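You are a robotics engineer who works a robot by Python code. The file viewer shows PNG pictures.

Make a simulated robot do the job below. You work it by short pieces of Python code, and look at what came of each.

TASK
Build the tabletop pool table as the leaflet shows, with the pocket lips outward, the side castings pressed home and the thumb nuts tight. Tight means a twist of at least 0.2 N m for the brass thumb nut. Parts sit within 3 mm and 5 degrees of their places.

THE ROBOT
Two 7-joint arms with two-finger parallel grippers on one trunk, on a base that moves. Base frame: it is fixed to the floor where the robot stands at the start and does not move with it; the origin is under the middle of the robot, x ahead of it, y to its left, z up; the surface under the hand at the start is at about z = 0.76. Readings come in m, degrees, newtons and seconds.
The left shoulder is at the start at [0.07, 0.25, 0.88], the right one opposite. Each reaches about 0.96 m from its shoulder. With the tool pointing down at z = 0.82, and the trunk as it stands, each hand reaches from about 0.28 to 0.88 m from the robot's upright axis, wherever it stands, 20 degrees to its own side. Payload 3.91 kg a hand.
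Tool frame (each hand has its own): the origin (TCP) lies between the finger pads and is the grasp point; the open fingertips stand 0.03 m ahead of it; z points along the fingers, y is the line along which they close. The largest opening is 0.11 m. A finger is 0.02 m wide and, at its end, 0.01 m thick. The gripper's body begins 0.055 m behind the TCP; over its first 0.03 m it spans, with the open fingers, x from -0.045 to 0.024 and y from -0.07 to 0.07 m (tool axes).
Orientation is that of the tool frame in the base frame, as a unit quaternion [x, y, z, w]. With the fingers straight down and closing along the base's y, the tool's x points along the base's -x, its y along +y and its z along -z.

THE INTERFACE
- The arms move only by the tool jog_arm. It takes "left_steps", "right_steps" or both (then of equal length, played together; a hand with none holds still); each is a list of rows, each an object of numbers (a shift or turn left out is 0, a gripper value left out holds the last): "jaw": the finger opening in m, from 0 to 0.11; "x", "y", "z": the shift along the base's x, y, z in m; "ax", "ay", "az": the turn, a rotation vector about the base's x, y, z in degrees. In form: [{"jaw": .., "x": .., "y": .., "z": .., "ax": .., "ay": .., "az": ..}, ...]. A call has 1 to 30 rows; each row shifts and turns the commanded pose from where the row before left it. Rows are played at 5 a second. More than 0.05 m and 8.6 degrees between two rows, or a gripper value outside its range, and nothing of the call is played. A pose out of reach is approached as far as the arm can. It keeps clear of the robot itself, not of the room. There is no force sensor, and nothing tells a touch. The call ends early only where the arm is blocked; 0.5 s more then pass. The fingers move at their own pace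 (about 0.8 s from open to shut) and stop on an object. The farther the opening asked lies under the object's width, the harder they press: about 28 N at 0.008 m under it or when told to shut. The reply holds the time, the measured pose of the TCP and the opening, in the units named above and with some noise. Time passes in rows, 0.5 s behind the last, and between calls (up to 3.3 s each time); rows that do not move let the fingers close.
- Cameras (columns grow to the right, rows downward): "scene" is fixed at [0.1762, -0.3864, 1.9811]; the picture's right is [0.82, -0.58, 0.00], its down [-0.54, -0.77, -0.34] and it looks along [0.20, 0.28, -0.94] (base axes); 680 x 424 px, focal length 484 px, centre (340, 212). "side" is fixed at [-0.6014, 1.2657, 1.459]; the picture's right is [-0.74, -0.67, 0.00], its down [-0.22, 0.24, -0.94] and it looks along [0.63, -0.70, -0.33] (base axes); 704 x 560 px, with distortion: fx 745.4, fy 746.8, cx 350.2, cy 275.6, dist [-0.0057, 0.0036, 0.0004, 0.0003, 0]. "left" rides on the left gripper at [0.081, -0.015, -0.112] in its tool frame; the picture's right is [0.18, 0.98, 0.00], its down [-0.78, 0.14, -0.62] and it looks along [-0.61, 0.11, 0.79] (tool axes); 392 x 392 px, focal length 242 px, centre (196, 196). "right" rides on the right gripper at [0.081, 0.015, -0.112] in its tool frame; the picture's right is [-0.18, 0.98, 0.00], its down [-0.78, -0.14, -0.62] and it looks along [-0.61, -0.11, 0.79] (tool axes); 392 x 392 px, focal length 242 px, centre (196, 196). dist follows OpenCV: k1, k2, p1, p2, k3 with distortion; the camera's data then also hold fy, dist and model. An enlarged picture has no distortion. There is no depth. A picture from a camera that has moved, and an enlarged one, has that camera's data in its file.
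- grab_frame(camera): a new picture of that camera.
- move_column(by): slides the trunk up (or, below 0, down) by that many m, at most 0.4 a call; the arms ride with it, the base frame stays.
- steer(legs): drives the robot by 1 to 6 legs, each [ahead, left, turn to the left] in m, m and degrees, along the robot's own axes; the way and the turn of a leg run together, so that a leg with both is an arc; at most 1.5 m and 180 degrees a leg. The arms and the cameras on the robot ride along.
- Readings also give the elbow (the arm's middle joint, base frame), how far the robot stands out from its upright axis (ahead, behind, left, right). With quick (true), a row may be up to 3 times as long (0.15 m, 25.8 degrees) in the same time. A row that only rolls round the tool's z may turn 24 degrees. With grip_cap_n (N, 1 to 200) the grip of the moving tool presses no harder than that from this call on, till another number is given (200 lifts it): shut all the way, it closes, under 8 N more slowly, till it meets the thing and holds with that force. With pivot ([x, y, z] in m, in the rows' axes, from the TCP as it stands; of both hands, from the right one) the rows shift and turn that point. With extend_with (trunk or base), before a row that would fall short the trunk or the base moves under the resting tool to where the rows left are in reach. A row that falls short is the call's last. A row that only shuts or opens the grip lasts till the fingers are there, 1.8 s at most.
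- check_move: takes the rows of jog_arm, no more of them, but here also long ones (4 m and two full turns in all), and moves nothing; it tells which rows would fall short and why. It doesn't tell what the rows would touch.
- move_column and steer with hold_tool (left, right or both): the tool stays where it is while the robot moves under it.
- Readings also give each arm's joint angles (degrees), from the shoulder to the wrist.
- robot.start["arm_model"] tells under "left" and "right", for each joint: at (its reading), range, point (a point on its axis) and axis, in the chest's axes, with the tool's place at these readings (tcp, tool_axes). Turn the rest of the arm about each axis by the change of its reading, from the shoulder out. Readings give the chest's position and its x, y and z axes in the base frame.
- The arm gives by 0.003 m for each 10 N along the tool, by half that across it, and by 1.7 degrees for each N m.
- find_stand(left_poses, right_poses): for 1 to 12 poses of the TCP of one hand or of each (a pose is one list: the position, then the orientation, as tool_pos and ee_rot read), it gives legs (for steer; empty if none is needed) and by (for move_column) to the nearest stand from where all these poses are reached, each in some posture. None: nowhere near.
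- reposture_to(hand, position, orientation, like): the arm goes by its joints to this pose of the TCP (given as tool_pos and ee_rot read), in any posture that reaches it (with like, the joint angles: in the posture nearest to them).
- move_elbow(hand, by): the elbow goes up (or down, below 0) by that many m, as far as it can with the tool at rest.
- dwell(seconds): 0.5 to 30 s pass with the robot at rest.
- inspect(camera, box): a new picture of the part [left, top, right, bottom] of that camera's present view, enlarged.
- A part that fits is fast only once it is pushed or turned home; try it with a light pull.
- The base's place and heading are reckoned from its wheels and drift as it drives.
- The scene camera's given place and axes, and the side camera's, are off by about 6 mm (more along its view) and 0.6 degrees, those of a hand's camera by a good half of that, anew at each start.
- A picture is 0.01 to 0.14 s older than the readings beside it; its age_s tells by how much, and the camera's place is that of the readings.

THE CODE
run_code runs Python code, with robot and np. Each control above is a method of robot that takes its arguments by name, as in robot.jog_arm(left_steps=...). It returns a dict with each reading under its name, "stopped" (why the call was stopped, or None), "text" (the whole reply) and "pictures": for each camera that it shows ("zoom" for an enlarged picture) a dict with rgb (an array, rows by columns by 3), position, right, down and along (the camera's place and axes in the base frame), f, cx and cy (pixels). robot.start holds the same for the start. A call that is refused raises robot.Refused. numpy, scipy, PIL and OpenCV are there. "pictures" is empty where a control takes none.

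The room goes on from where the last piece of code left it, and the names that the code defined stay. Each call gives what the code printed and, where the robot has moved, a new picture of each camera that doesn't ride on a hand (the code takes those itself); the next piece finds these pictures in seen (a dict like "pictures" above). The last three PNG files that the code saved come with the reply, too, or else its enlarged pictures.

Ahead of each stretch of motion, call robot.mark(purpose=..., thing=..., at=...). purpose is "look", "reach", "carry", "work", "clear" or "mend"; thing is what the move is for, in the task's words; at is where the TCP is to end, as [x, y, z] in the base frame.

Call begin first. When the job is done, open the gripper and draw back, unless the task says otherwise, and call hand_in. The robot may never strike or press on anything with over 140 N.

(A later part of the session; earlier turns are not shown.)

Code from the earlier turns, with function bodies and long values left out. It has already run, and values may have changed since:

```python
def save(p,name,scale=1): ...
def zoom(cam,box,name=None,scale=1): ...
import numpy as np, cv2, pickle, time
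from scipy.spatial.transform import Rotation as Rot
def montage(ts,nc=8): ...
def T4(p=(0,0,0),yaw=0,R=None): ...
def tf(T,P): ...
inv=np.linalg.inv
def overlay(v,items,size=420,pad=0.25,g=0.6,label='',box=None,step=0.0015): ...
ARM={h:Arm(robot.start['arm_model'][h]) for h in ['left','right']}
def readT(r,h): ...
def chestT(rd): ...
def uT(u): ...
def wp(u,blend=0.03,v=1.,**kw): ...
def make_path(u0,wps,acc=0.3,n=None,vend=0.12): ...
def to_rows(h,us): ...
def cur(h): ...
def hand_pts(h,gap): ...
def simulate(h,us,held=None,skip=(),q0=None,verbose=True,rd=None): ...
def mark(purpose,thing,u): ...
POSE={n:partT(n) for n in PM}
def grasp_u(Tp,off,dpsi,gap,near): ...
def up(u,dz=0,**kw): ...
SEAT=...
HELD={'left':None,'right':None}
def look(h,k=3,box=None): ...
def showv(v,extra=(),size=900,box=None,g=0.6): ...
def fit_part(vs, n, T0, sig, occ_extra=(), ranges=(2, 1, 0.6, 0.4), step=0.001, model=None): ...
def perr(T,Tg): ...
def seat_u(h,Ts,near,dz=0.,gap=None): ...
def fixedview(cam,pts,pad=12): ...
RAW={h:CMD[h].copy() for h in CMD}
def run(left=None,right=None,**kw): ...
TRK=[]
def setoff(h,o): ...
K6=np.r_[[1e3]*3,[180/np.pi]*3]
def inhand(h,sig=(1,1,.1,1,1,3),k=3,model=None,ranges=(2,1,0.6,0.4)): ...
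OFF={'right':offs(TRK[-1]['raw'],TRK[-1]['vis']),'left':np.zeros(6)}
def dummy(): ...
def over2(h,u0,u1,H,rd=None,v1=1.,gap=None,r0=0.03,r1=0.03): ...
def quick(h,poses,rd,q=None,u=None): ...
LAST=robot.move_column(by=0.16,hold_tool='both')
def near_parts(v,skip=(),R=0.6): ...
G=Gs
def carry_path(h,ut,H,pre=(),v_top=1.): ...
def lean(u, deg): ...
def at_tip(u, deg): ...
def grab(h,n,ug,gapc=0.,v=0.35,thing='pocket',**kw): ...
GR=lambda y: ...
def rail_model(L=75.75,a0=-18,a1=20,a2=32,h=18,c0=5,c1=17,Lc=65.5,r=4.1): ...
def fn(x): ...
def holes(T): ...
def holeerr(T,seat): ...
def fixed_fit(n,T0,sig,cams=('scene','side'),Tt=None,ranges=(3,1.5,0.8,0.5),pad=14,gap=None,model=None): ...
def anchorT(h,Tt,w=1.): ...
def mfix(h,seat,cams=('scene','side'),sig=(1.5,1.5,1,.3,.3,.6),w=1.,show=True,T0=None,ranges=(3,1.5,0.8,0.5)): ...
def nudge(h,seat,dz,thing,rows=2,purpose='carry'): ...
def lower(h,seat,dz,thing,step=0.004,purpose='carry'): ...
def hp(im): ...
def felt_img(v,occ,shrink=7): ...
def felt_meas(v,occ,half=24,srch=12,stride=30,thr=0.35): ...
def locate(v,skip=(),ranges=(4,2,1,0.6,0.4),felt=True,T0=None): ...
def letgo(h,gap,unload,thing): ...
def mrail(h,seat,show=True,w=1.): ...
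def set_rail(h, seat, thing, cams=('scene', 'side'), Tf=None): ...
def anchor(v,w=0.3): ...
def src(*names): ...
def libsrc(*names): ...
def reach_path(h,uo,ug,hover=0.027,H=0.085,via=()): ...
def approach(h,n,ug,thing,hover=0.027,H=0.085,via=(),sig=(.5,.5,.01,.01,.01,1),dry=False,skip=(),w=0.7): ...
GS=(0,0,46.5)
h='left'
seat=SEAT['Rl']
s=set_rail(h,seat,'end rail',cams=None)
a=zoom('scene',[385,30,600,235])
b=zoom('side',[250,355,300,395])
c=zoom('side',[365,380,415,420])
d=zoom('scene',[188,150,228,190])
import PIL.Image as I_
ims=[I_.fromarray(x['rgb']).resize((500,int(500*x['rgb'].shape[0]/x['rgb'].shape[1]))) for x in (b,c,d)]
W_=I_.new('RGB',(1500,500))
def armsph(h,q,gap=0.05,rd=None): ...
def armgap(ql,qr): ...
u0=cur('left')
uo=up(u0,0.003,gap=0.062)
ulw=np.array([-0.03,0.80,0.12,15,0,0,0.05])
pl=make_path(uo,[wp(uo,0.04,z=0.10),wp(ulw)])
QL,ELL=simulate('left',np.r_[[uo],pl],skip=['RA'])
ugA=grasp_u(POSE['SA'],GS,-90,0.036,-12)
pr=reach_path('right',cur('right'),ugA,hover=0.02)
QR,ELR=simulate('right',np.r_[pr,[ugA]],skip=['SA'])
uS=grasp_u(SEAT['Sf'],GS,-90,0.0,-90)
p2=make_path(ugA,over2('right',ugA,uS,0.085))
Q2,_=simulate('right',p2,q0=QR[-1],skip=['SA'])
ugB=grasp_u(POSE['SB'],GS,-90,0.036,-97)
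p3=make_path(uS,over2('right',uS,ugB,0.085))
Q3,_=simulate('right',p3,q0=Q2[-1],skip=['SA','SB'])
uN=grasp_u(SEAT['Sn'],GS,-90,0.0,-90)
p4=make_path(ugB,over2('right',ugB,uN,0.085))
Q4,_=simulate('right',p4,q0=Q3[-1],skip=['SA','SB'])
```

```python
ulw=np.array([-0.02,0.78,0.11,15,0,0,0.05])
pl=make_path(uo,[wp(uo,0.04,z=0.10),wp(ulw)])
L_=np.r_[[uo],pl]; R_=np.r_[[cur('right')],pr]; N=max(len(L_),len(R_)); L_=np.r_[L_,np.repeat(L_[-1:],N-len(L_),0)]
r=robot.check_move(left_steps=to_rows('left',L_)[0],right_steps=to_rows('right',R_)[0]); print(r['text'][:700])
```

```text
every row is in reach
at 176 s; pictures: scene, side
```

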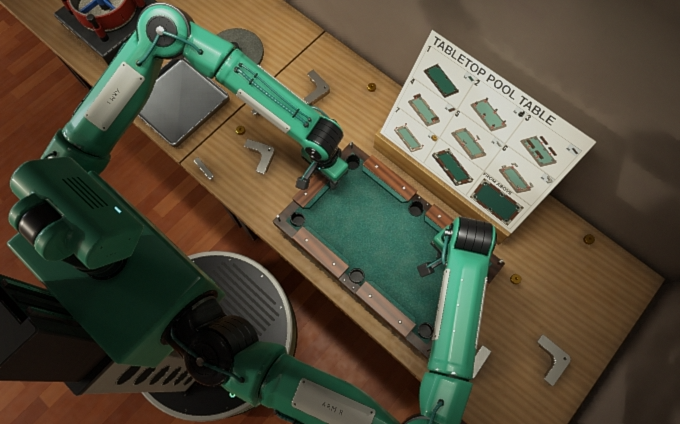

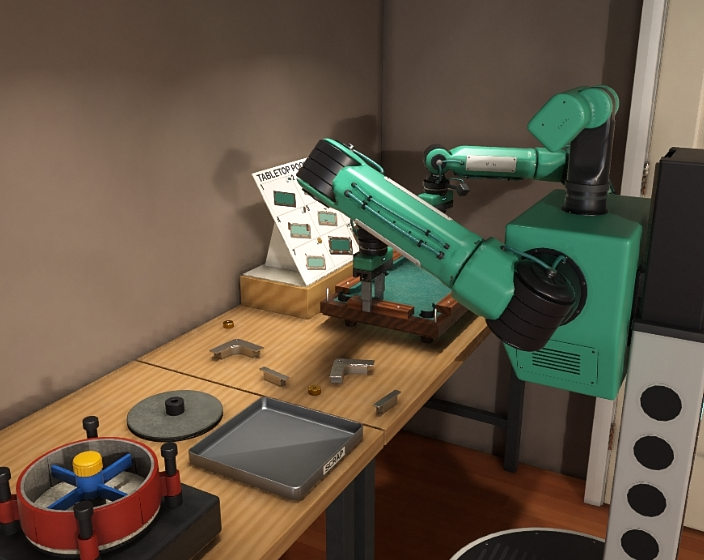

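```python
letgo('left',0.062,0.003,'end rail')
h='right'; mark('reach','side casting',ugA); s=run(left=pl,right=pr)
if not s:
    v=look(h); locate(v); anchor(v,0.7); POSE['SA'],it=fit_part([v],'SA',POSE['SA'],(.5,.5,.01,.01,.01,1)); save(showv(v,it,size=700),'a.png')
```

```text
t=176.5 left read-cmd mm [ 0.7 -1.4  0.7] deg [-0.1   0.2  -0.07] gap 62.3 q [116.1, -0.4, -118.0, 91.1, 118.7, -64.7, 78.3] elbow [-0.065  0.551  0.376] chest z 1.039
t=182.4 left read-cmd mm [ 1.4 -2.7 -1.1] deg [-0.43 -0.    0.22] gap 50.6 q [129.2, 77.7, -119.7, 112.3, 100.5, -95.1, 47.7] elbow [-0.343  0.957  0.267] chest z 1.038
t=182.4 right read-cmd mm [ 2.  -1.3 -0.1] deg [-0.26  0.09 -0.15] gap 36.3 q [98.7, -14.2, -107.1, 60.0, -73.0, 77.6, -96.7] elbow [-0.048  0.189  0.261] chest z 1.038
r70 vis-cmd [ 0.45  0.09 -0.07] [-0.16  0.24 -0.07] sd [0.16 0.12 0.19] {'KA': (63, 0.09), 'SA': (133, 0.15), 'NA': (19, 0.16)}
 offset now [-0.23  6.24  1.8   0.56 -0.07 -0.12] w 0.7
 fit SA shift [-0.79  0.07  0.   -0.   -0.    0.05] sd [0.03 0.07 0.01 0.01 0.01 0.08] [(273, 259, 0.14)]
at 182 s; pictures: scene, side, a.png
```

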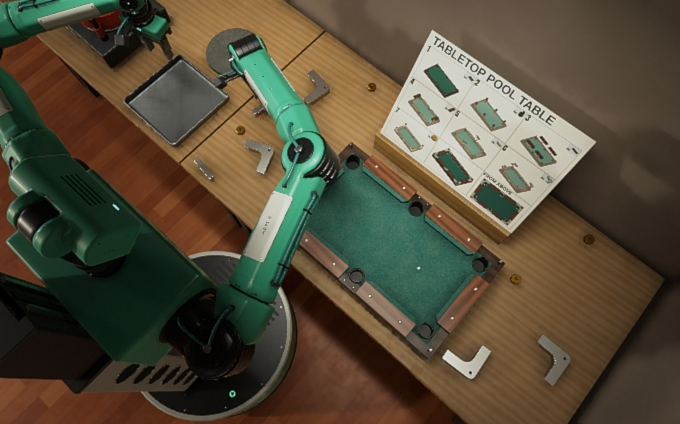

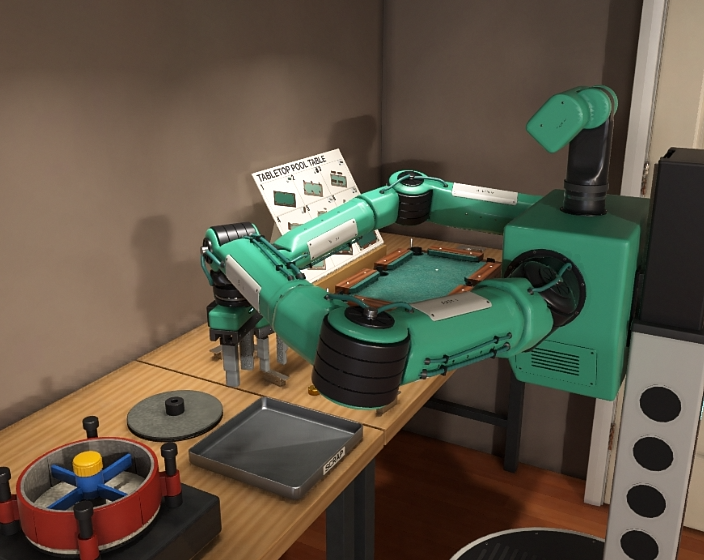

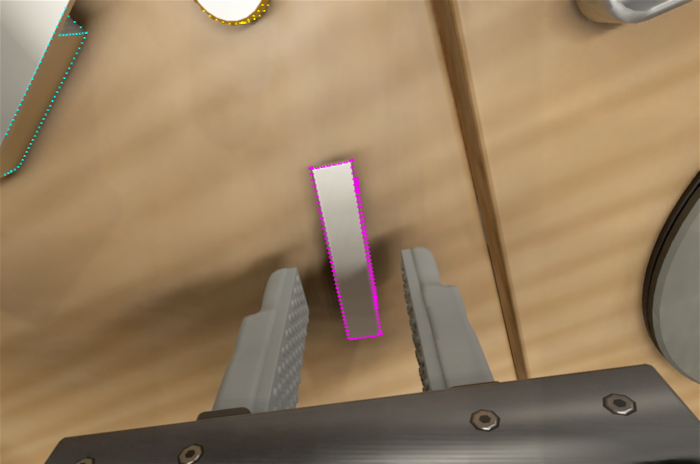

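```python
a=zoom('side',[240,335,300,395]); b=zoom('right',[130,130,290,250]); c=zoom('scene',[400,185,445,225])
ims=[I_.fromarray(x['rgb']) for x in (a,b,c)]; ims=[im.resize((int(im.width*480/im.height),480)) for im in ims]
W_=I_.new('RGB',(sum(im.width for im in ims),480)); x=0
for im in ims: W_.paste(im,(x,0)); x+=im.width
W_.save('b.png'); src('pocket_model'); libsrc('pocket_model','pad_model')
```

```text
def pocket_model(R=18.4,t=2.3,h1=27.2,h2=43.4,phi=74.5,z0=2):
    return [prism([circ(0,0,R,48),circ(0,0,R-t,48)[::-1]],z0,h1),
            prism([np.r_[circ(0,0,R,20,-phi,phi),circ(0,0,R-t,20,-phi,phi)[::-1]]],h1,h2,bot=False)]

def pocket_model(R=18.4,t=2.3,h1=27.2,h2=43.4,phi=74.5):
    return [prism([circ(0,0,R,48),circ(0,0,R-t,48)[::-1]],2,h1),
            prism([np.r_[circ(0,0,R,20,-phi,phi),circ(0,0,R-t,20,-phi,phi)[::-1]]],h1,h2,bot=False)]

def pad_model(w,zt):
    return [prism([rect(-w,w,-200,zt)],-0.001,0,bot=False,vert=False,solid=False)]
at 182 s; pictures: b.png
```

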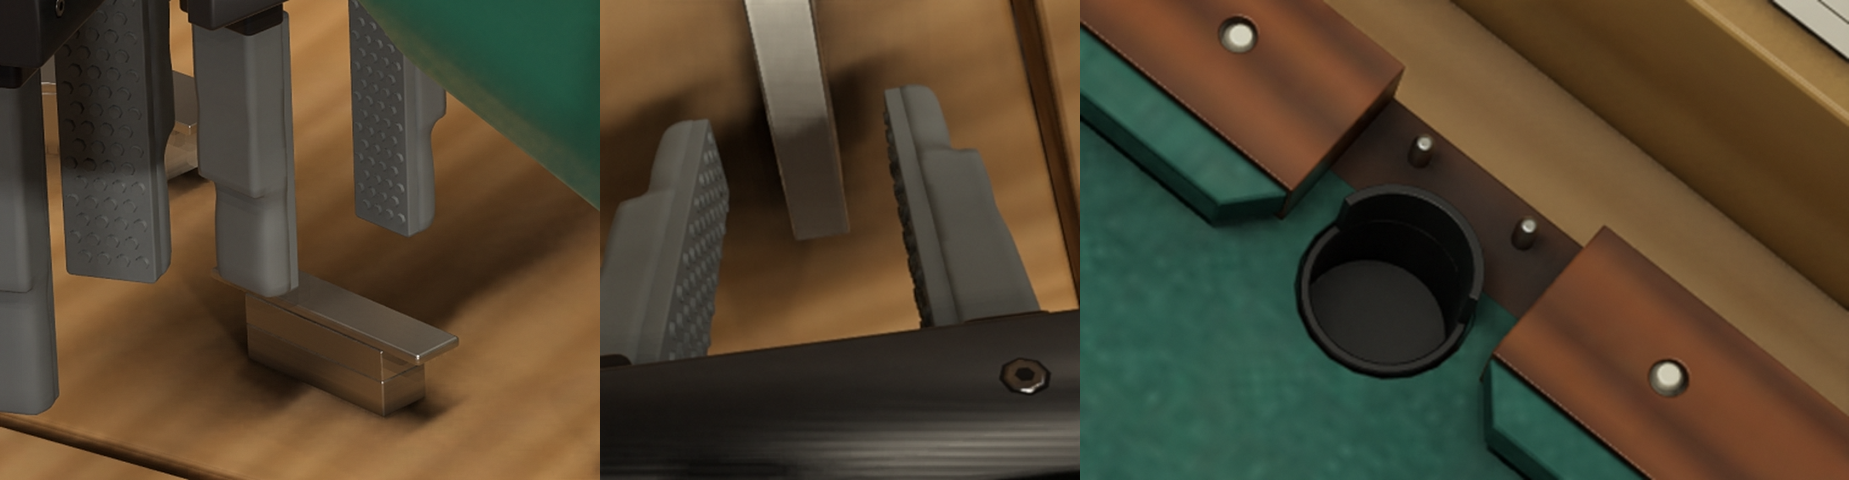

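```python
GS=(0,0,47.3)
ug=grasp_u(POSE['SA'],GS,-90,0.036,-12)
s=grab(h,'SA',ug,gapc=0.,thing='side casting')
v=inhand(h,sig=(1,1,.1,.3,.3,1.5))
a=zoom('side',[250,350,300,395]); save(showv(v,v['pit'],size=600),'a.png'); save(a,'b.png')
```

```text
t=183.8 right read-cmd mm [ 0.4 -1.3  0.1] deg [-0.2  -0.52 -0.25] gap 14.3 q [97.3, -14.5, -108.2, 60.1, -74.1, 76.6, -96.3] elbow [-0.048  0.192  0.253] chest z 1.038
r71 vis-cmd [ 0.46 -0.13  2.46] [-0.23 -0.56 -0.25] sd [0.15 0.44 0.7 ] {'KA': (37, 0.22), 'NA': (17, 0.1)}
 fit SA shift [-0.93 -1.49 -0.01  0.02  0.01 -0.3 ] sd [0.1  0.18 0.1  0.29 0.26 0.09] [(153, 130, 0.04)]
 offset now [ 0.09  6.08  4.28 -0.07 -0.28 -0.3 ] w 0.6
 in hand mm [-0.7  -0.47 49.78] tilt [-0.39 -0.48]
at 184 s; pictures: scene, side, a.png, b.png
```

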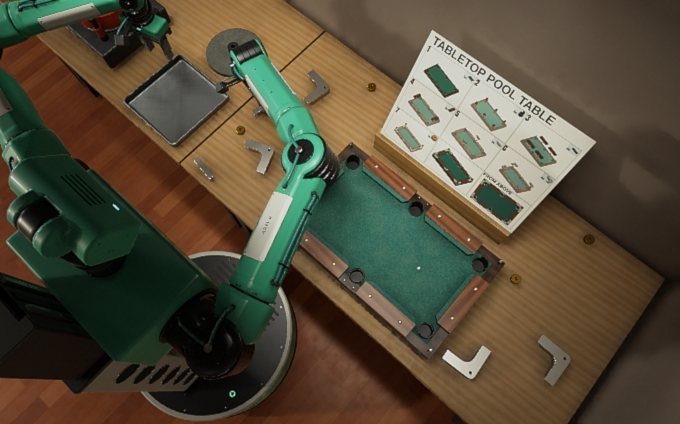

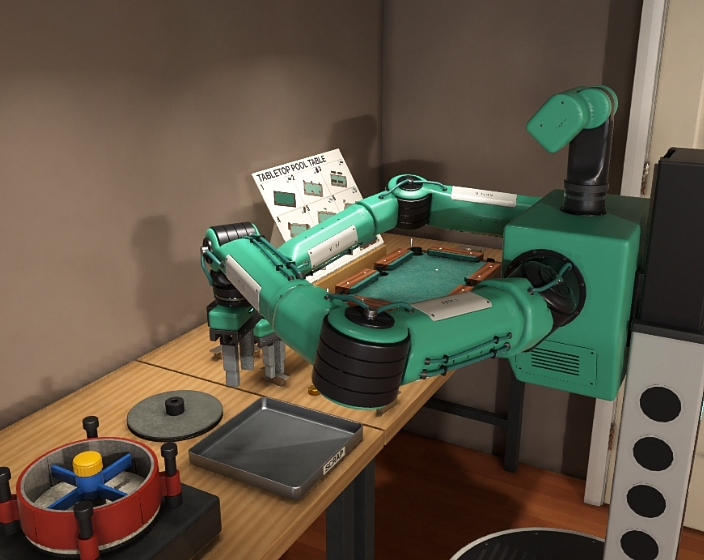

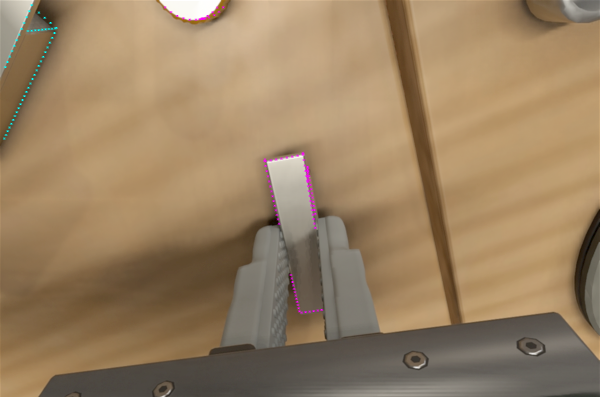

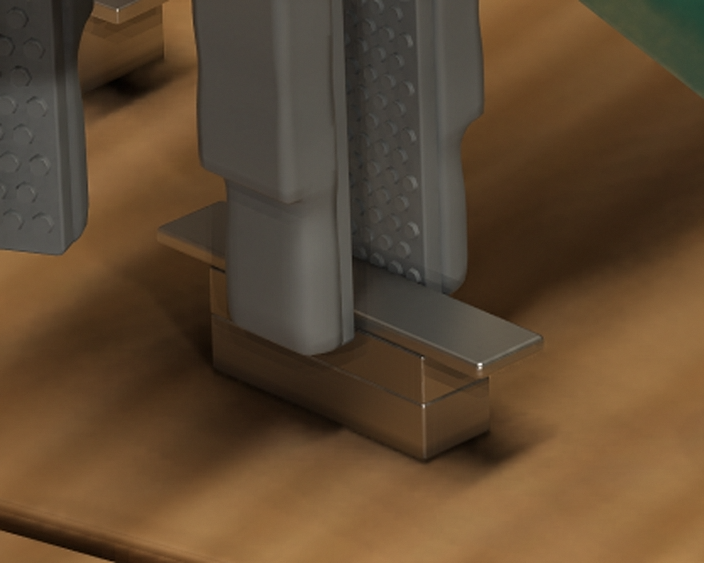

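```python
print(OFF['right']*K6)
o=OFF['right'].copy(); o[2]=0.0016; setoff('right',o)
def fit_inhand(h,v,T_h,sig,ranges=(2,1,0.6,0.4),model=None):
    # the held part relative to the tool, from a hand picture alone
    Tt=v['Tt']; Tp,it=fit_part([v],HELD[h][0],Tt@T_h,sig,ranges=ranges,model=model); Th=inv(Tt)@Tp
    print(' in hand mm',(Th[:3,3]*1000).round(2),'tilt',np.degrees(Th[:2,2]).round(2),'yaw %.2f'%np.degrees(np.arctan2(Th[1,0],Th[0,0]))); return Th,it
Th=HELD[h][1].copy(); Th[2,3]=0.0469; Th[0,3]+=0.0017
Th,it=fit_inhand(h,v,Th,(.5,1.5,.15,.3,.3,1)); HELD[h]=('SA',Th); POSE['SA']=uT(cur(h))@Th
save(overlay(v,it,size=600,pad=0.2),'a.png')
seat=SEAT['Sf']; ut=seat_u(h,seat,-90,0.022); print(ut)
p=carry_path(h,ut,0.095); Q_,EL=simulate(h,p,held=HELD[h])
```

```text
[-0.0888  6.1331  3.2968  0.1493 -0.1775 -0.21  ]
 fit SA shift [ 0.23 -0.81 -0.03  0.09  0.05  0.35] sd [0.1  0.13 0.14 0.19 0.26 0.09] [(151, 137, 0.06)]
 in hand mm [ 0.19 -0.24 46.94] tilt [-0.47 -0.43] yaw 89.72
[  0.1426   0.0002   0.0689 -90.2834  -0.4726   0.4335   0.    ]
right 21 rows; ikerr 0.0000 q_end [ 114.   46. -119.   89.  -73.   80.  -53.] margin [54.  8. 28. 53. 90. 30. 74.] elbow [-0.16  -0.202  0.32 ]
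   close: ['held-table 3@0.0', 'held-RE_0 4@20.5', 'held-RC_0 4@20.5', 'held-PE_1 6@20.5']
at 184 s; pictures: a.png
```

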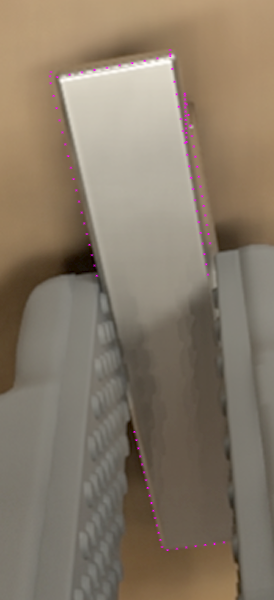

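```python
mark('carry','side casting',seat_u(h,seat,-90,0)); s=run(right=p)
if not s:
    v=look(h); Tt=locate(v); Th2,it=fit_inhand(h,v,HELD[h][1],(.5,1.,.15,.5,.5,1)); print(perr(Tt@Th2,seat))
    a=showv(v,it,size=560)
    Tf,itf,vs=fixed_fit('SA',Tt@Th2,(1,1,1,.5,.5,.6),('scene','side'),Tt=Tt,gap=LAST[h+'_finger_gap']); print(perr(Tf,seat))
    save(a,'a.png'); save(montage([overlay(w_,[i],size=500,pad=0.5) for w_,i in zip(vs,itf)],2),'b.png')
```

```text
t=189.0 right read-cmd mm [-2.3 -0.  -0.8] deg [ 0.32 -0.17 -0.37] gap 14.3 q [115.1, 46.3, -119.9, 89.8, -73.0, 79.7, -52.6] elbow [-0.163 -0.205  0.324] chest z 1.039
r72 vis-cmd [-1.1   0.69 -0.65] [ 0.43 -0.03 -0.21] sd [0.06 0.04 0.09] {'bed': (102, 0.08), 'RC': (160, 0.12), 'RE': (20, 0.2), 'PE': (80, 0.26), 'felt': (177, 0.04, 0.97)}
 fit SA shift [-0.03 -0.08 -0.04  0.35 -0.08  0.05] sd [0.11 0.15 0.15 0.22 0.3  0.09] [(151, 136, 0.06)]
 in hand mm [ 0.11 -0.27 46.98] tilt [-0.82 -0.51] yaw 89.67
mm [-0.96  0.58 21.3 ] deg [ 0.31 -0.29  0.48]
 fit SA shift [ 0.43 -0.06  0.68 -0.37 -0.31  0.38] sd [0.48 0.86 0.37 0.33 0.46 0.45] [None, (140, 139, 0.17)]
mm [-0.53  0.51 21.98] deg [-0.06 -0.6   0.86]
at 189 s; pictures: scene, side, a.png, b.png
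```

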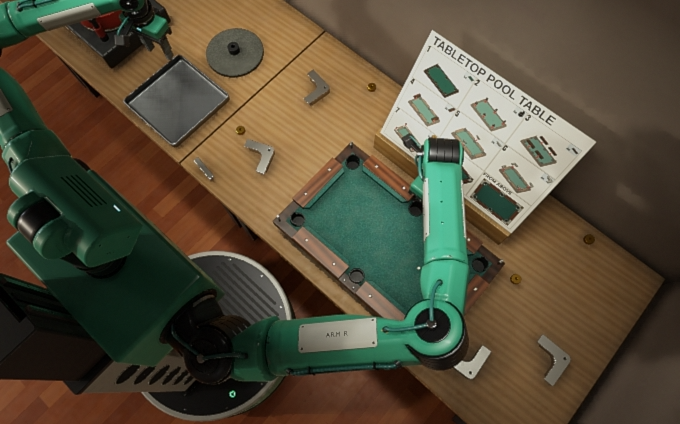

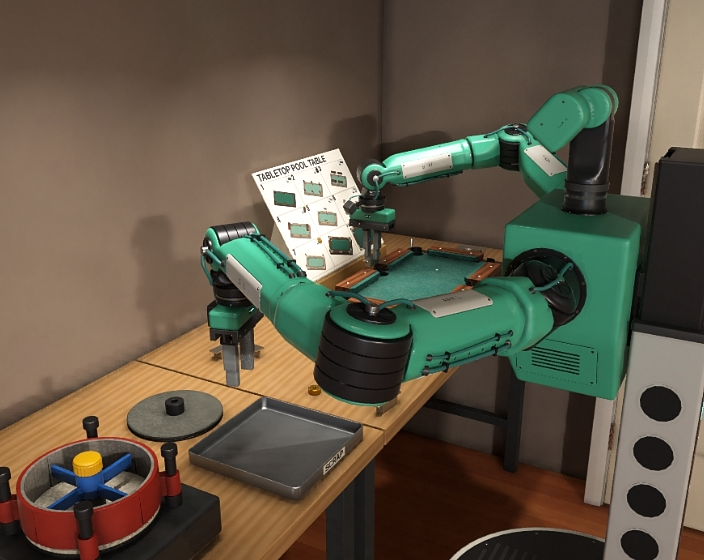

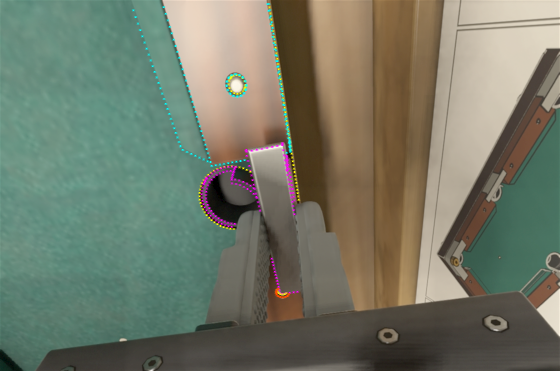

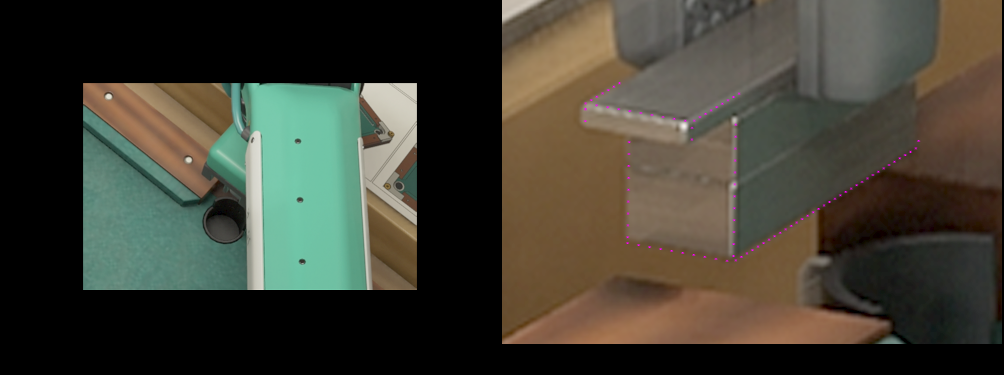

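```python
anchor(v,1.0)
Th=HELD[h][1].copy(); print(Th)
# pads centre the top of the part and set it upright across its width
def side_inhand(x,z,pitch,yaw=0.,y=0.):
    return T4([x,y,z],R=Rot.from_euler('y',pitch,degrees=True).as_matrix()@Rot.from_euler('z',yaw,degrees=True).as_matrix()@np.array([[0,1,0],[1,0,0],[0,0,-1.]]))
Tn=side_inhand(0.00015,0.0469,0.5,-0.12,-0.0001); print(Tn); HELD[h]=('SA',Tn)
def mside(h,seat,w=1.,cams=('side',),z=None,free=False):
    n=HELD[h][0]; v=look(h); Tt=locate(v); Th2,it=fit_inhand(h,v,HELD[h][1],(.5,1.,1.5 if free else .15,.5,.5,1)); print(' hand cam: nominal',perr(Tt@HELD[h][1],seat),'| fitted',perr(Tt@Th2,seat))
    if w: anchor(v,w)
    ts=[overlay(v,it+[x[1:] for x in v['its']],size=450,box=[230,130,450,380],g=0.6)] if 0 else [showv(v,it,size=450)]
    Tf=None
    if cams:
        Tf,itf,vs=fixed_fit(n,Tt@Th2,(1,1,2,.7,.7,.6),cams,Tt=Tt,gap=LAST[h+'_finger_gap']); print(' fixed:',perr(Tf,seat)); ts+=[overlay(w_,[i],size=450,pad=0.5) for w_,i in zip(vs,itf)]
    save(montage(ts,3),'a.png'); return v,Tt@HELD[h][1],Tf
u0=cur(h); u1=seat_u(h,seat,-90,0); print(u0,u1)
us=np.array([up((u0+u1)/2,z=u1[2]+0.021),up(u1,0.020),up(u1,0.0175),up(u1,0.0145),up(u1,0.012),up(u1,0.0105)])
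mark('carry','side casting',u1); s=run(right=us)
v,Tp,Tf=mside(h,seat,w=0.8)
```

```text
offset now [-1.19  6.82  0.95 -0.17 -0.39  0.22] w 1.0
[[ 0.0049  1.     -0.0083  0.0002]
 [ 1.     -0.005  -0.0075 -0.0002]
 [-0.0076 -0.0082 -0.9999  0.0469]
 [ 0.      0.      0.      1.    ]]
[[ 0.0021  1.     -0.0087  0.0001]
 [ 1.     -0.0021  0.     -0.0001]
 [-0.     -0.0087 -1.      0.0469]
 [ 0.      0.      0.      1.    ]]
[  0.1415   0.0009   0.0683 -89.8549  -0.5075   0.2211   0.    ] [  0.1421   0.0003   0.0469 -90.12    -0.5      0.001    0.    ]
t=190.5 right read-cmd mm [1.5 0.4 1.8] deg [-0.42 -0.03  0.3 ] gap 14.3 q [114.2, 46.3, -120.1, 89.8, -73.5, 78.9, -52.1] elbow [-0.164 -0.203  0.319] chest z 1.039
r73 vis-cmd [-0.02 -0.08  0.8 ] [-0.24  0.01  0.31] sd [0.05 0.04 0.09] {'bed': (105, 0.1), 'RC': (151, 0.11), 'RE': (27, 0.16), 'PE': (84, 0.27), 'felt': (151, 0.03, 0.97)}
 fit SA shift [ 0.12 -0.08 -0.07  0.25  0.06 -0.82] sd [0.14 0.13 0.14 0.2  0.38 0.09] [(144, 131, 0.09)]
 in hand mm [ 0.07  0.02 46.97] tilt [-0.75  0.06] yaw 90.69
 hand cam: nominal mm [-0.27 -0.07 11.3 ] deg [ 0.01  0.31 -0.24] | fitted mm [-0.15 -0.15 11.23] deg [ 0.25  0.37 -1.06]
 offset now [-1.21  6.74  1.74 -0.17 -0.09 -0.02] w 0.8
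 fit SA shift [-0.66 -0.31 -0.22  0.21 -0.78  0.09] sd [0.57 0.88 0.49 0.53 0.56 0.54] [(81, 78, 0.16)]
 fixed: mm [-0.81 -0.45 11.02] deg [ 0.45 -0.42 -0.97]
at 191 s; pictures: scene, side, a.png
```

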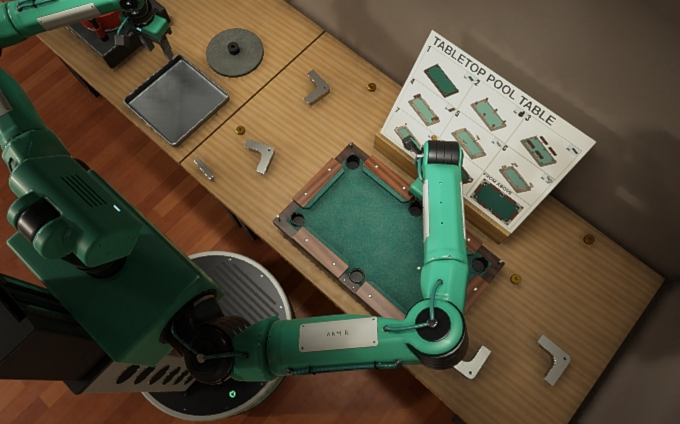

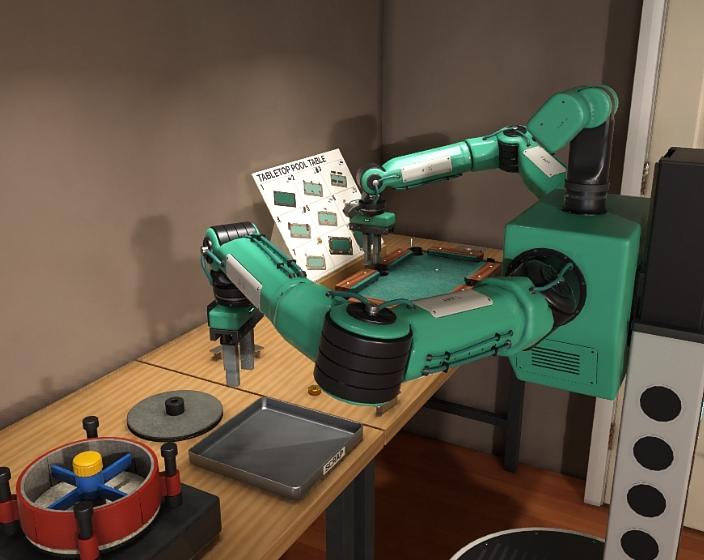

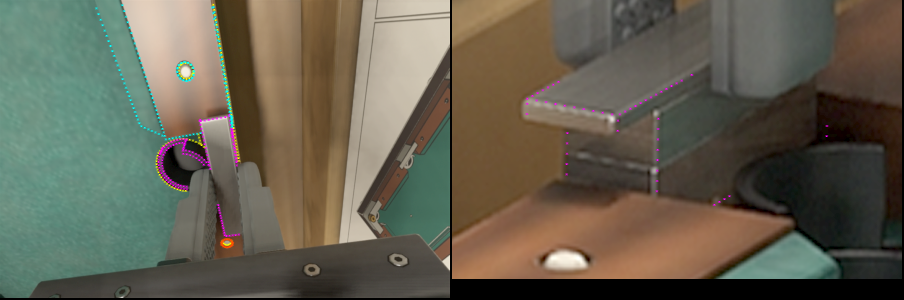

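```python
u1=seat_u(h,seat,-90,0)
mark('work','side casting',u1); s=run(right=np.array([up(u1,z) for z in (0.0085,0.007,0.0055,0.0035,0.001,-0.0015)]))
v,Tp,Tf=mside(h,seat,w=0)
```

```text
t=192.0 right read-cmd mm [ 1.1 -1.5  2.5] deg [0.16 0.02 0.04] gap 14.3 q [114.1, 45.9, -121.6, 89.8, -73.4, 77.2, -52.7] elbow [-0.158 -0.205  0.317] chest z 1.039
r74 vis-cmd [0.45 0.1  1.63] [0.23 0.07 0.16] sd [0.05 0.04 0.11] {'bed': (89, 0.07), 'RC': (149, 0.11), 'PE': (73, 0.25), 'felt': (124, 0.03, 0.97)}
 fit SA shift [-0.27 -0.09 -0.04  0.3  -0.11  0.19] sd [0.1  0.14 0.15 0.2  0.28 0.08] [(130, 117, 0.04)]
 in hand mm [ 0.06 -0.37 46.94] tilt [-0.8  -0.11] yaw 89.69
 hand cam: nominal mm [0.32 0.16 0.13] deg [0.07 0.16 0.23] | fitted mm [0.04 0.07 0.09] deg [0.37 0.05 0.42]
 fit SA shift [ 0.66  0.44 -0.7  -0.17 -0.49 -0.14] sd [0.59 0.9  0.5  0.53 0.57 0.53] [(59, 59, 0.06)]
 fixed: mm [ 0.7   0.52 -0.61] deg [ 0.21 -0.45  0.27]
at 192 s; pictures: scene, side, a.png
```

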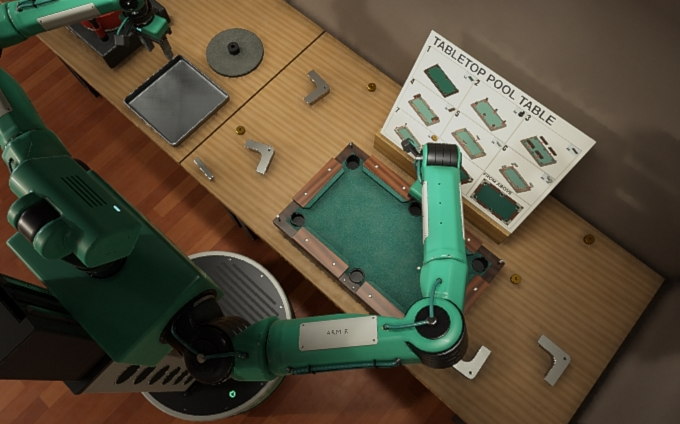

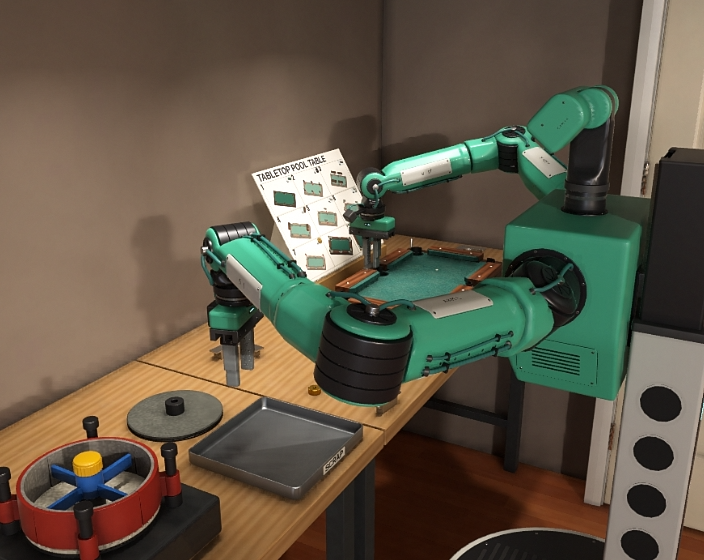

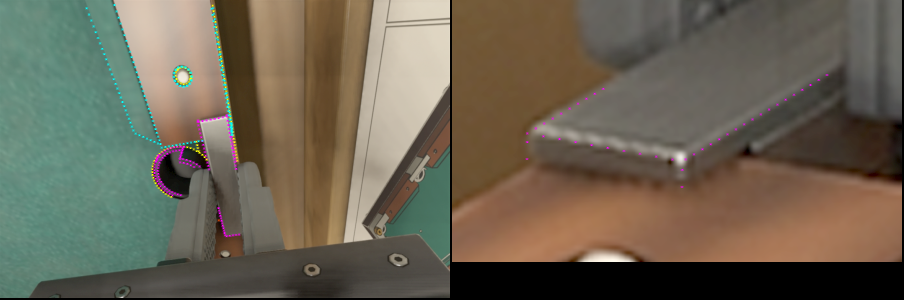

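```python
def sidezoom(P,half=14):
    v_=fixedview('side',np.array([P]),half); return v_
z0=zoom('side',[362,252,392,276])['rgb']
mark('work','side casting',u1); s=run(right=np.array([up(u1,z) for z in (-0.004,-0.007,-0.0095,-0.012,-0.012)]))
z1=zoom('side',[362,252,392,276])['rgb']
v,Tp,Tf=mside(h,seat,w=0,free=True)
I_.fromarray(np.hstack([z0,z1])).save('b.png')
```

```text
t=193.1 right read-cmd mm [ 0.9 -1.4 12.6] deg [ 0.08 -0.13 -0.51] gap 14.4 q [113.8, 45.9, -121.5, 89.9, -74.1, 76.7, -52.4] elbow [-0.158 -0.2    0.316] chest z 1.038
r75 vis-cmd [ 0.24  0.26 11.68] [ 0.18 -0.15 -0.46] sd [0.05 0.04 0.11] {'bed': (82, 0.09), 'RC': (153, 0.11), 'PE': (71, 0.27), 'felt': (119, 0.04, 0.97)}
 fit SA shift [-0.34 -0.82 -0.72 -0.2  -0.13  0.14] sd [0.18 0.38 0.54 0.38 0.46 0.09] [(113, 104, 0.03)]
 in hand mm [-0.67 -0.44 47.63] tilt [-0.3  -0.13] yaw 89.74
 hand cam: nominal mm [ 0.62  0.14 -0.32] deg [-0.15 -0.46  0.18] | fitted mm [ 0.29 -0.68 -1.04] deg [-0.35 -0.59  0.32]
 fit SA shift [ 0.92  0.43  0.62 -0.15 -0.04 -0.13] sd [0.58 0.9  0.59 0.65 0.58 0.56] [(39, 39, 0.09)]
 fixed: mm [ 1.2  -0.24 -0.41] deg [-0.49 -0.64  0.19]
at 193 s; pictures: scene, side, a.png, b.png
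```

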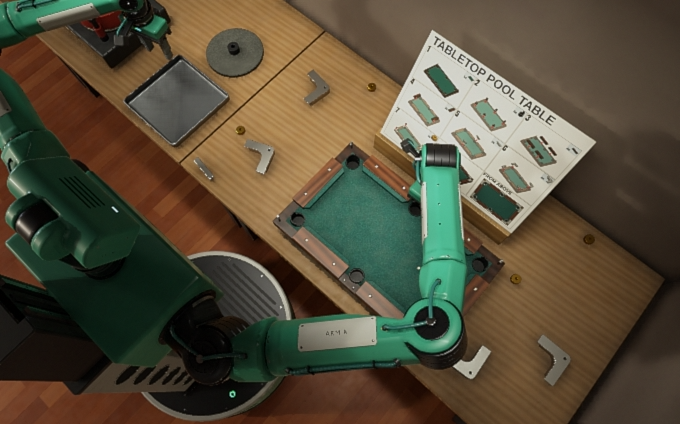

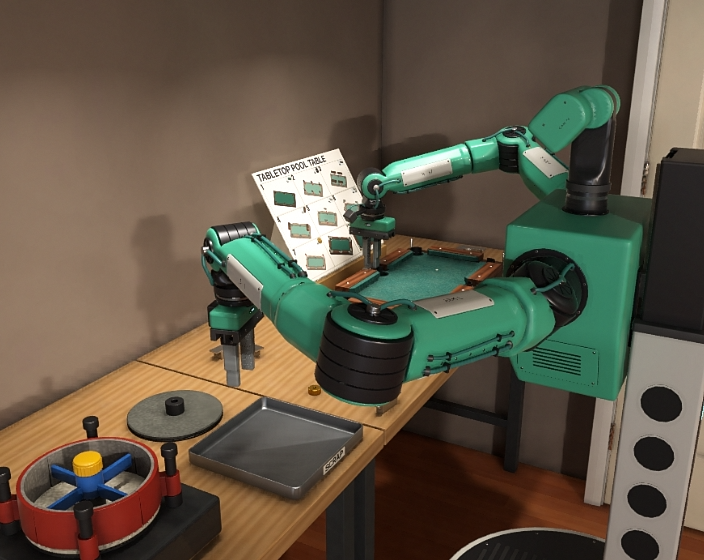

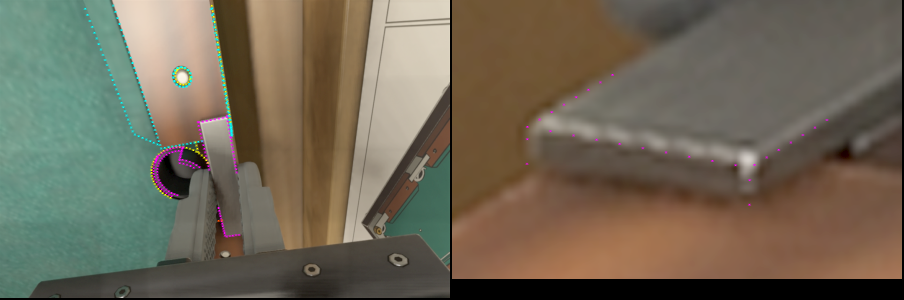

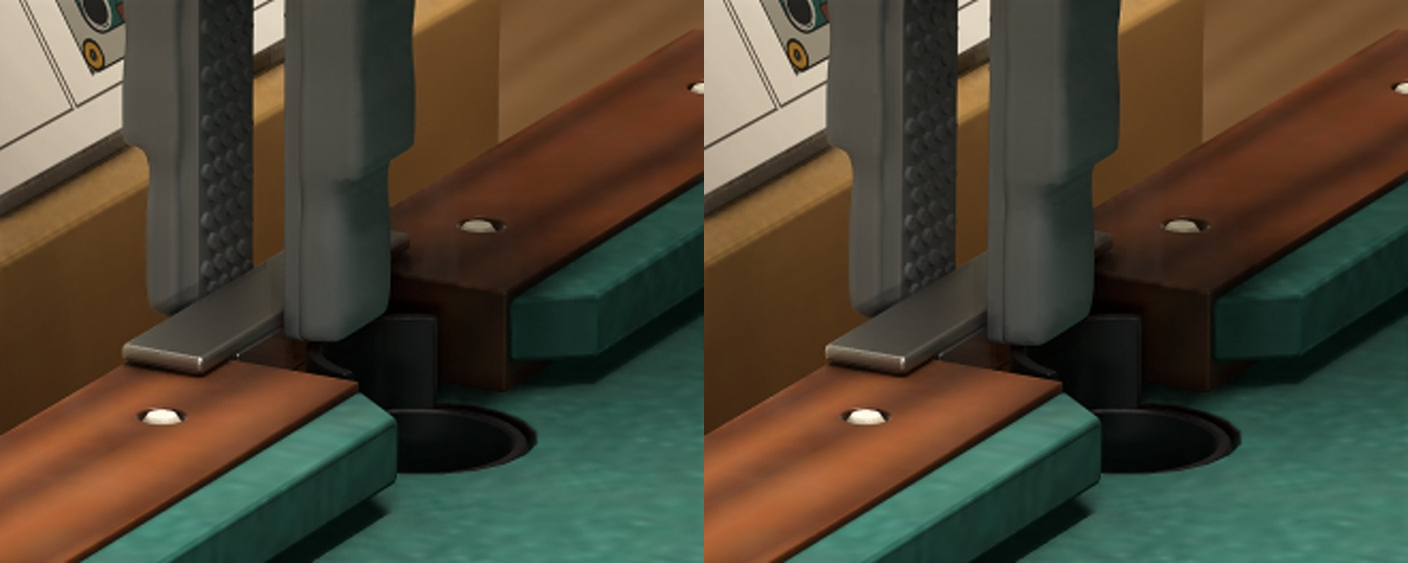

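```python
mark('work','side casting',up(u1,0.003)); s=run(right=np.array([up(u1,z) for z in (-0.007,-0.002,0.001,0.003)]))
z2=zoom('side',[362,252,392,276])['rgb']
v=look(h); Tt=locate(v); print(perr(Tt@HELD[h][1],seat))
def shift(a,b,box):
    x0,y0,x1,y1=box; A=cv2.cvtColor(a,cv2.COLOR_RGB2GRAY).astype(np.float32); B=cv2.cvtColor(b,cv2.COLOR_RGB2GRAY).astype(np.float32)
    A=cv2.GaussianBlur(A,(0,0),1.2); B=cv2.GaussianBlur(B,(0,0),1.2); m=24
    r=cv2.matchTemplate(B[y0-m:y1+m,x0-m:x1+m],A[y0:y1,x0:x1],cv2.TM_CCOEFF_NORMED); j,i=np.unravel_index(r.argmax(),r.shape)
    f=lambda a,b,c:0.5*(a-c)/(a-2*b+c)
    try: return np.round([i-m+f(*r[j,i-1:i+2]),j-m+f(*r[j-1:j+2,i]),r.max()],2)
    except Exception: return i-m,j-m,r.max()
import cv2
for nm,bx in (('casting',(118,335,215,366)),('finger',(290,300,380,345)),('dowel',(135,402,190,432))): print(nm,shift(z0,z1,bx),shift(z0,z2,bx))
I_.fromarray(np.hstack([z1,z2])).save('b.png')
```

```text
t=194.2 right read-cmd mm [ 1.1 -1.4 -2.4] deg [ 0.16 -0.   -0.12] gap 14.1 q [114.0, 46.2, -121.3, 90.3, -74.0, 77.2, -52.2] elbow [-0.16  -0.204  0.319] chest z 1.038
r76 vis-cmd [ 0.46  0.19 -3.3 ] [ 0.22 -0.02 -0.09] sd [0.05 0.04 0.11] {'bed': (93, 0.09), 'RC': (147, 0.11), 'PE': (72, 0.24), 'felt': (121, 0.03, 0.97)}
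mm [ 0.53  0.18 -0.3 ] deg [-0.02 -0.09  0.22]
casting [-1.4   0.23  0.99] [-1.2  -0.13  0.99]
finger [-0.52  3.47  1.  ] [-1.24  2.99  1.  ]
dowel [-0.03 -0.    1.  ] [-0.01  0.01  1.  ]
at 194 s; pictures: scene, side, b.png
```

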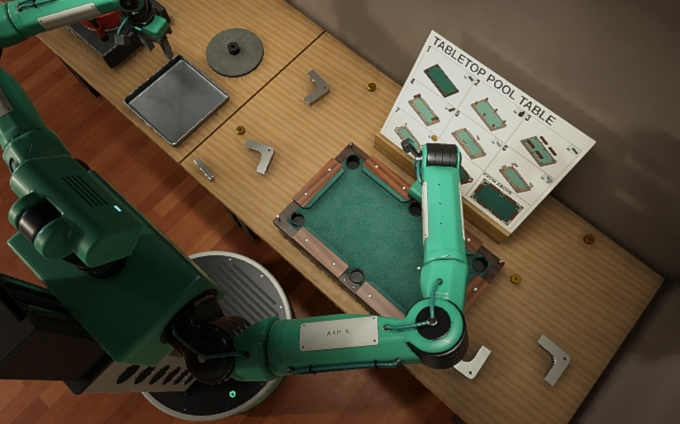

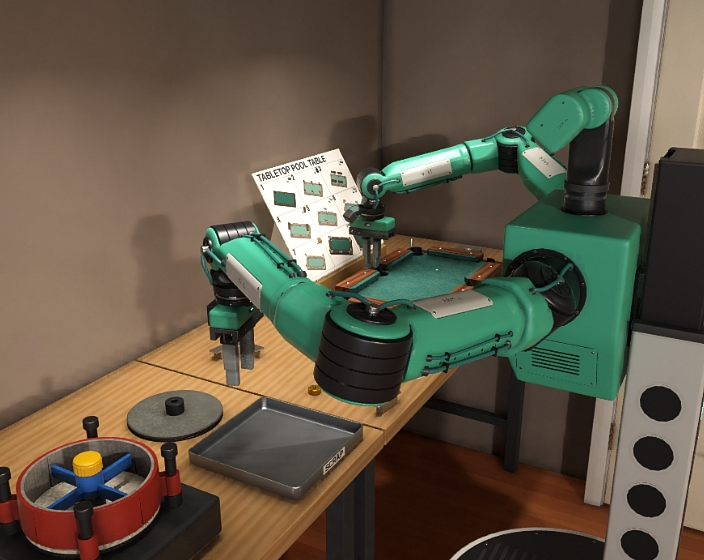

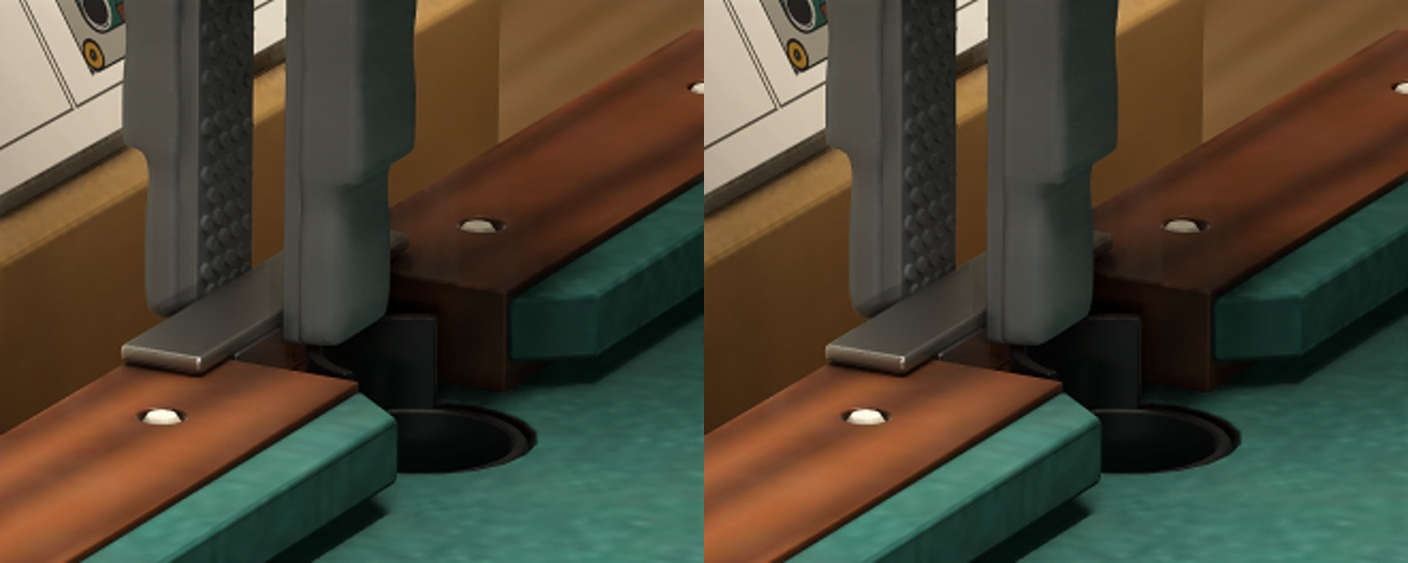

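```python
for t in TRK[-22:]:
    if t['h']=='right': print(t['k'],'read-raw z %.1f'%((readT(t['rd'],'right')[2,3]-t['raw'][2,3])*1000),'vis-raw z %.1f'%((t['vis'][2,3]-(G@t['raw'])[2,3])*1000))
rs=[robot.grab_frame(camera='right') for i in range(4)]
print([k for k in rs[0] if k!='pictures'][:8])
print('now read-raw',(readT(LAST,'right')[:3,3]-RAW['right'][:3,3])*1000,'vis-raw',(Tt[2,3]-(G@RAW['right'])[2,3])*1000)
dummy()
```

```text
r49 read-raw z 1.0 vis-raw z 0.1
r50 read-raw z -0.4 vis-raw z -0.0
r51 read-raw z 0.5 vis-raw z 0.6
r52 read-raw z -0.8 vis-raw z -0.7
r54 read-raw z 1.4 vis-raw z 2.5
r56 read-raw z 3.1 vis-raw z 1.9
r57 read-raw z 2.2 vis-raw z 2.4
r58 read-raw z 2.8 vis-raw z 2.1
r60 read-raw z 2.7 vis-raw z 2.8
r61 read-raw z 2.3 vis-raw z 2.0
r62 read-raw z 2.8 vis-raw z 1.4
r63 read-raw z 3.6 vis-raw z 2.1
r70 read-raw z 1.7 vis-raw z 1.8
r71 read-raw z 1.9 vis-raw z 4.3
r72 read-raw z 0.8 vis-raw z 0.9
r73 read-raw z 2.8 vis-raw z 1.7
['stopped', 'text', 'taken']
now read-raw [-1.3686  5.1775 -0.81  ] vis-raw -1.7156246522211025
at 194 s; pictures: z.png
```

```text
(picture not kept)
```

```python
mark('work','side casting',up(u1,0.0045)); s=run(right=np.array([up(u1,0.0045)]))
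z3=zoom('side',[362,252,392,276])['rgb']
for nm,bx in (('casting',(118,335,215,366)),('finger',(290,300,380,345)),('dowel',(135,402,190,432))): print(nm,shift(z0,z3,bx))
I_.fromarray(np.hstack([z2,z3])).save('b.png')
```

```text
t=194.5 right read-cmd mm [0.5 0.5 0.7] deg [ 0.16 -0.09 -0.19] gap 14.1 q [114.3, 46.1, -121.1, 90.0, -73.8, 77.7, -52.4] elbow [-0.161 -0.202  0.318] chest z 1.039
casting (np.int64(-4), np.int64(-24), np.float32(0.7609902))
finger (np.int64(-3), np.int64(-24), np.float32(0.9863711))
dowel [-0.01  0.02  1.  ]
at 195 s; pictures: scene, side, b.png
```

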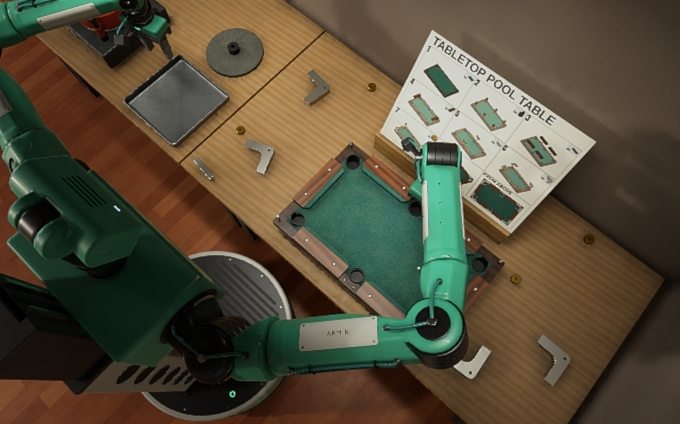

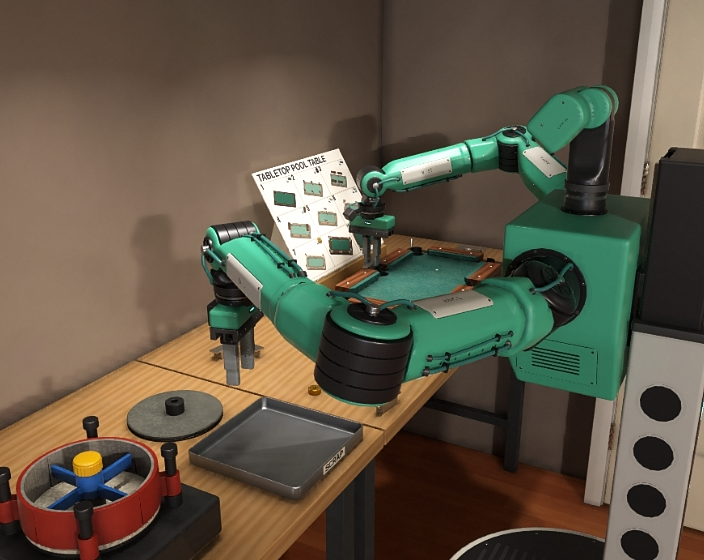

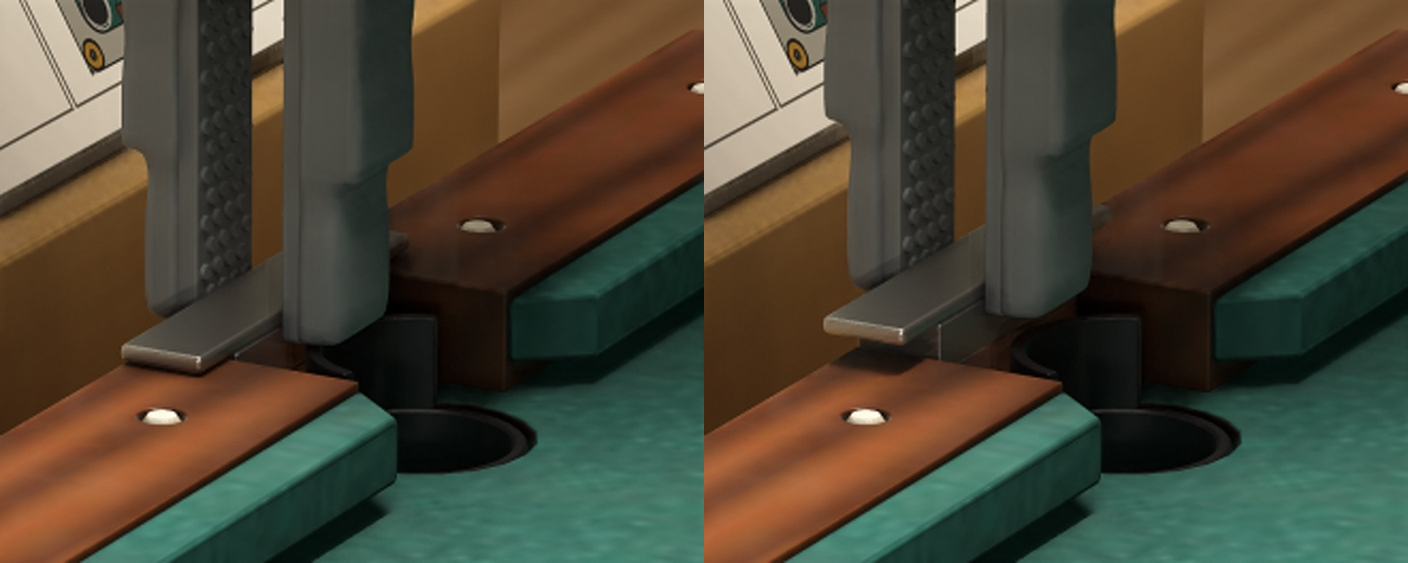

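```python
mark('mend','side casting',u1)
us=[up(u1,z) for z in (0.010,0.015,0.015,0.0115,0.0085,0.0065,0.004,0.0015,-0.0008)]+[up(u1,-0.0008,gap=0.021),up(u1,0.0012,gap=0.021),up(u1,0.0012,gap=0.)]
s=run(right=np.array(us))
z4=zoom('side',[362,252,392,276])['rgb']
for nm,bx in (('casting',(118,335,215,366)),('finger',(290,300,380,345)),('dowel',(135,402,190,432))): print(nm,shift(z0,z4,bx))
I_.fromarray(np.hstack([z0,z4])).save('b.png')
```

```text
t=197.4 right read-cmd mm [ 0.7  0.9 -2.3] deg [ 0.16 -0.21  0.15] gap 14.1 q [113.6, 46.0, -120.7, 89.9, -74.0, 77.6, -52.3] elbow [-0.161 -0.203  0.318] chest z 1.039
casting [-4.39 -8.18  0.91]
finger [-5.37  1.72  1.  ]
dowel [-0.01  0.02  1.  ]
at 197 s; pictures: scene, side, b.png
```

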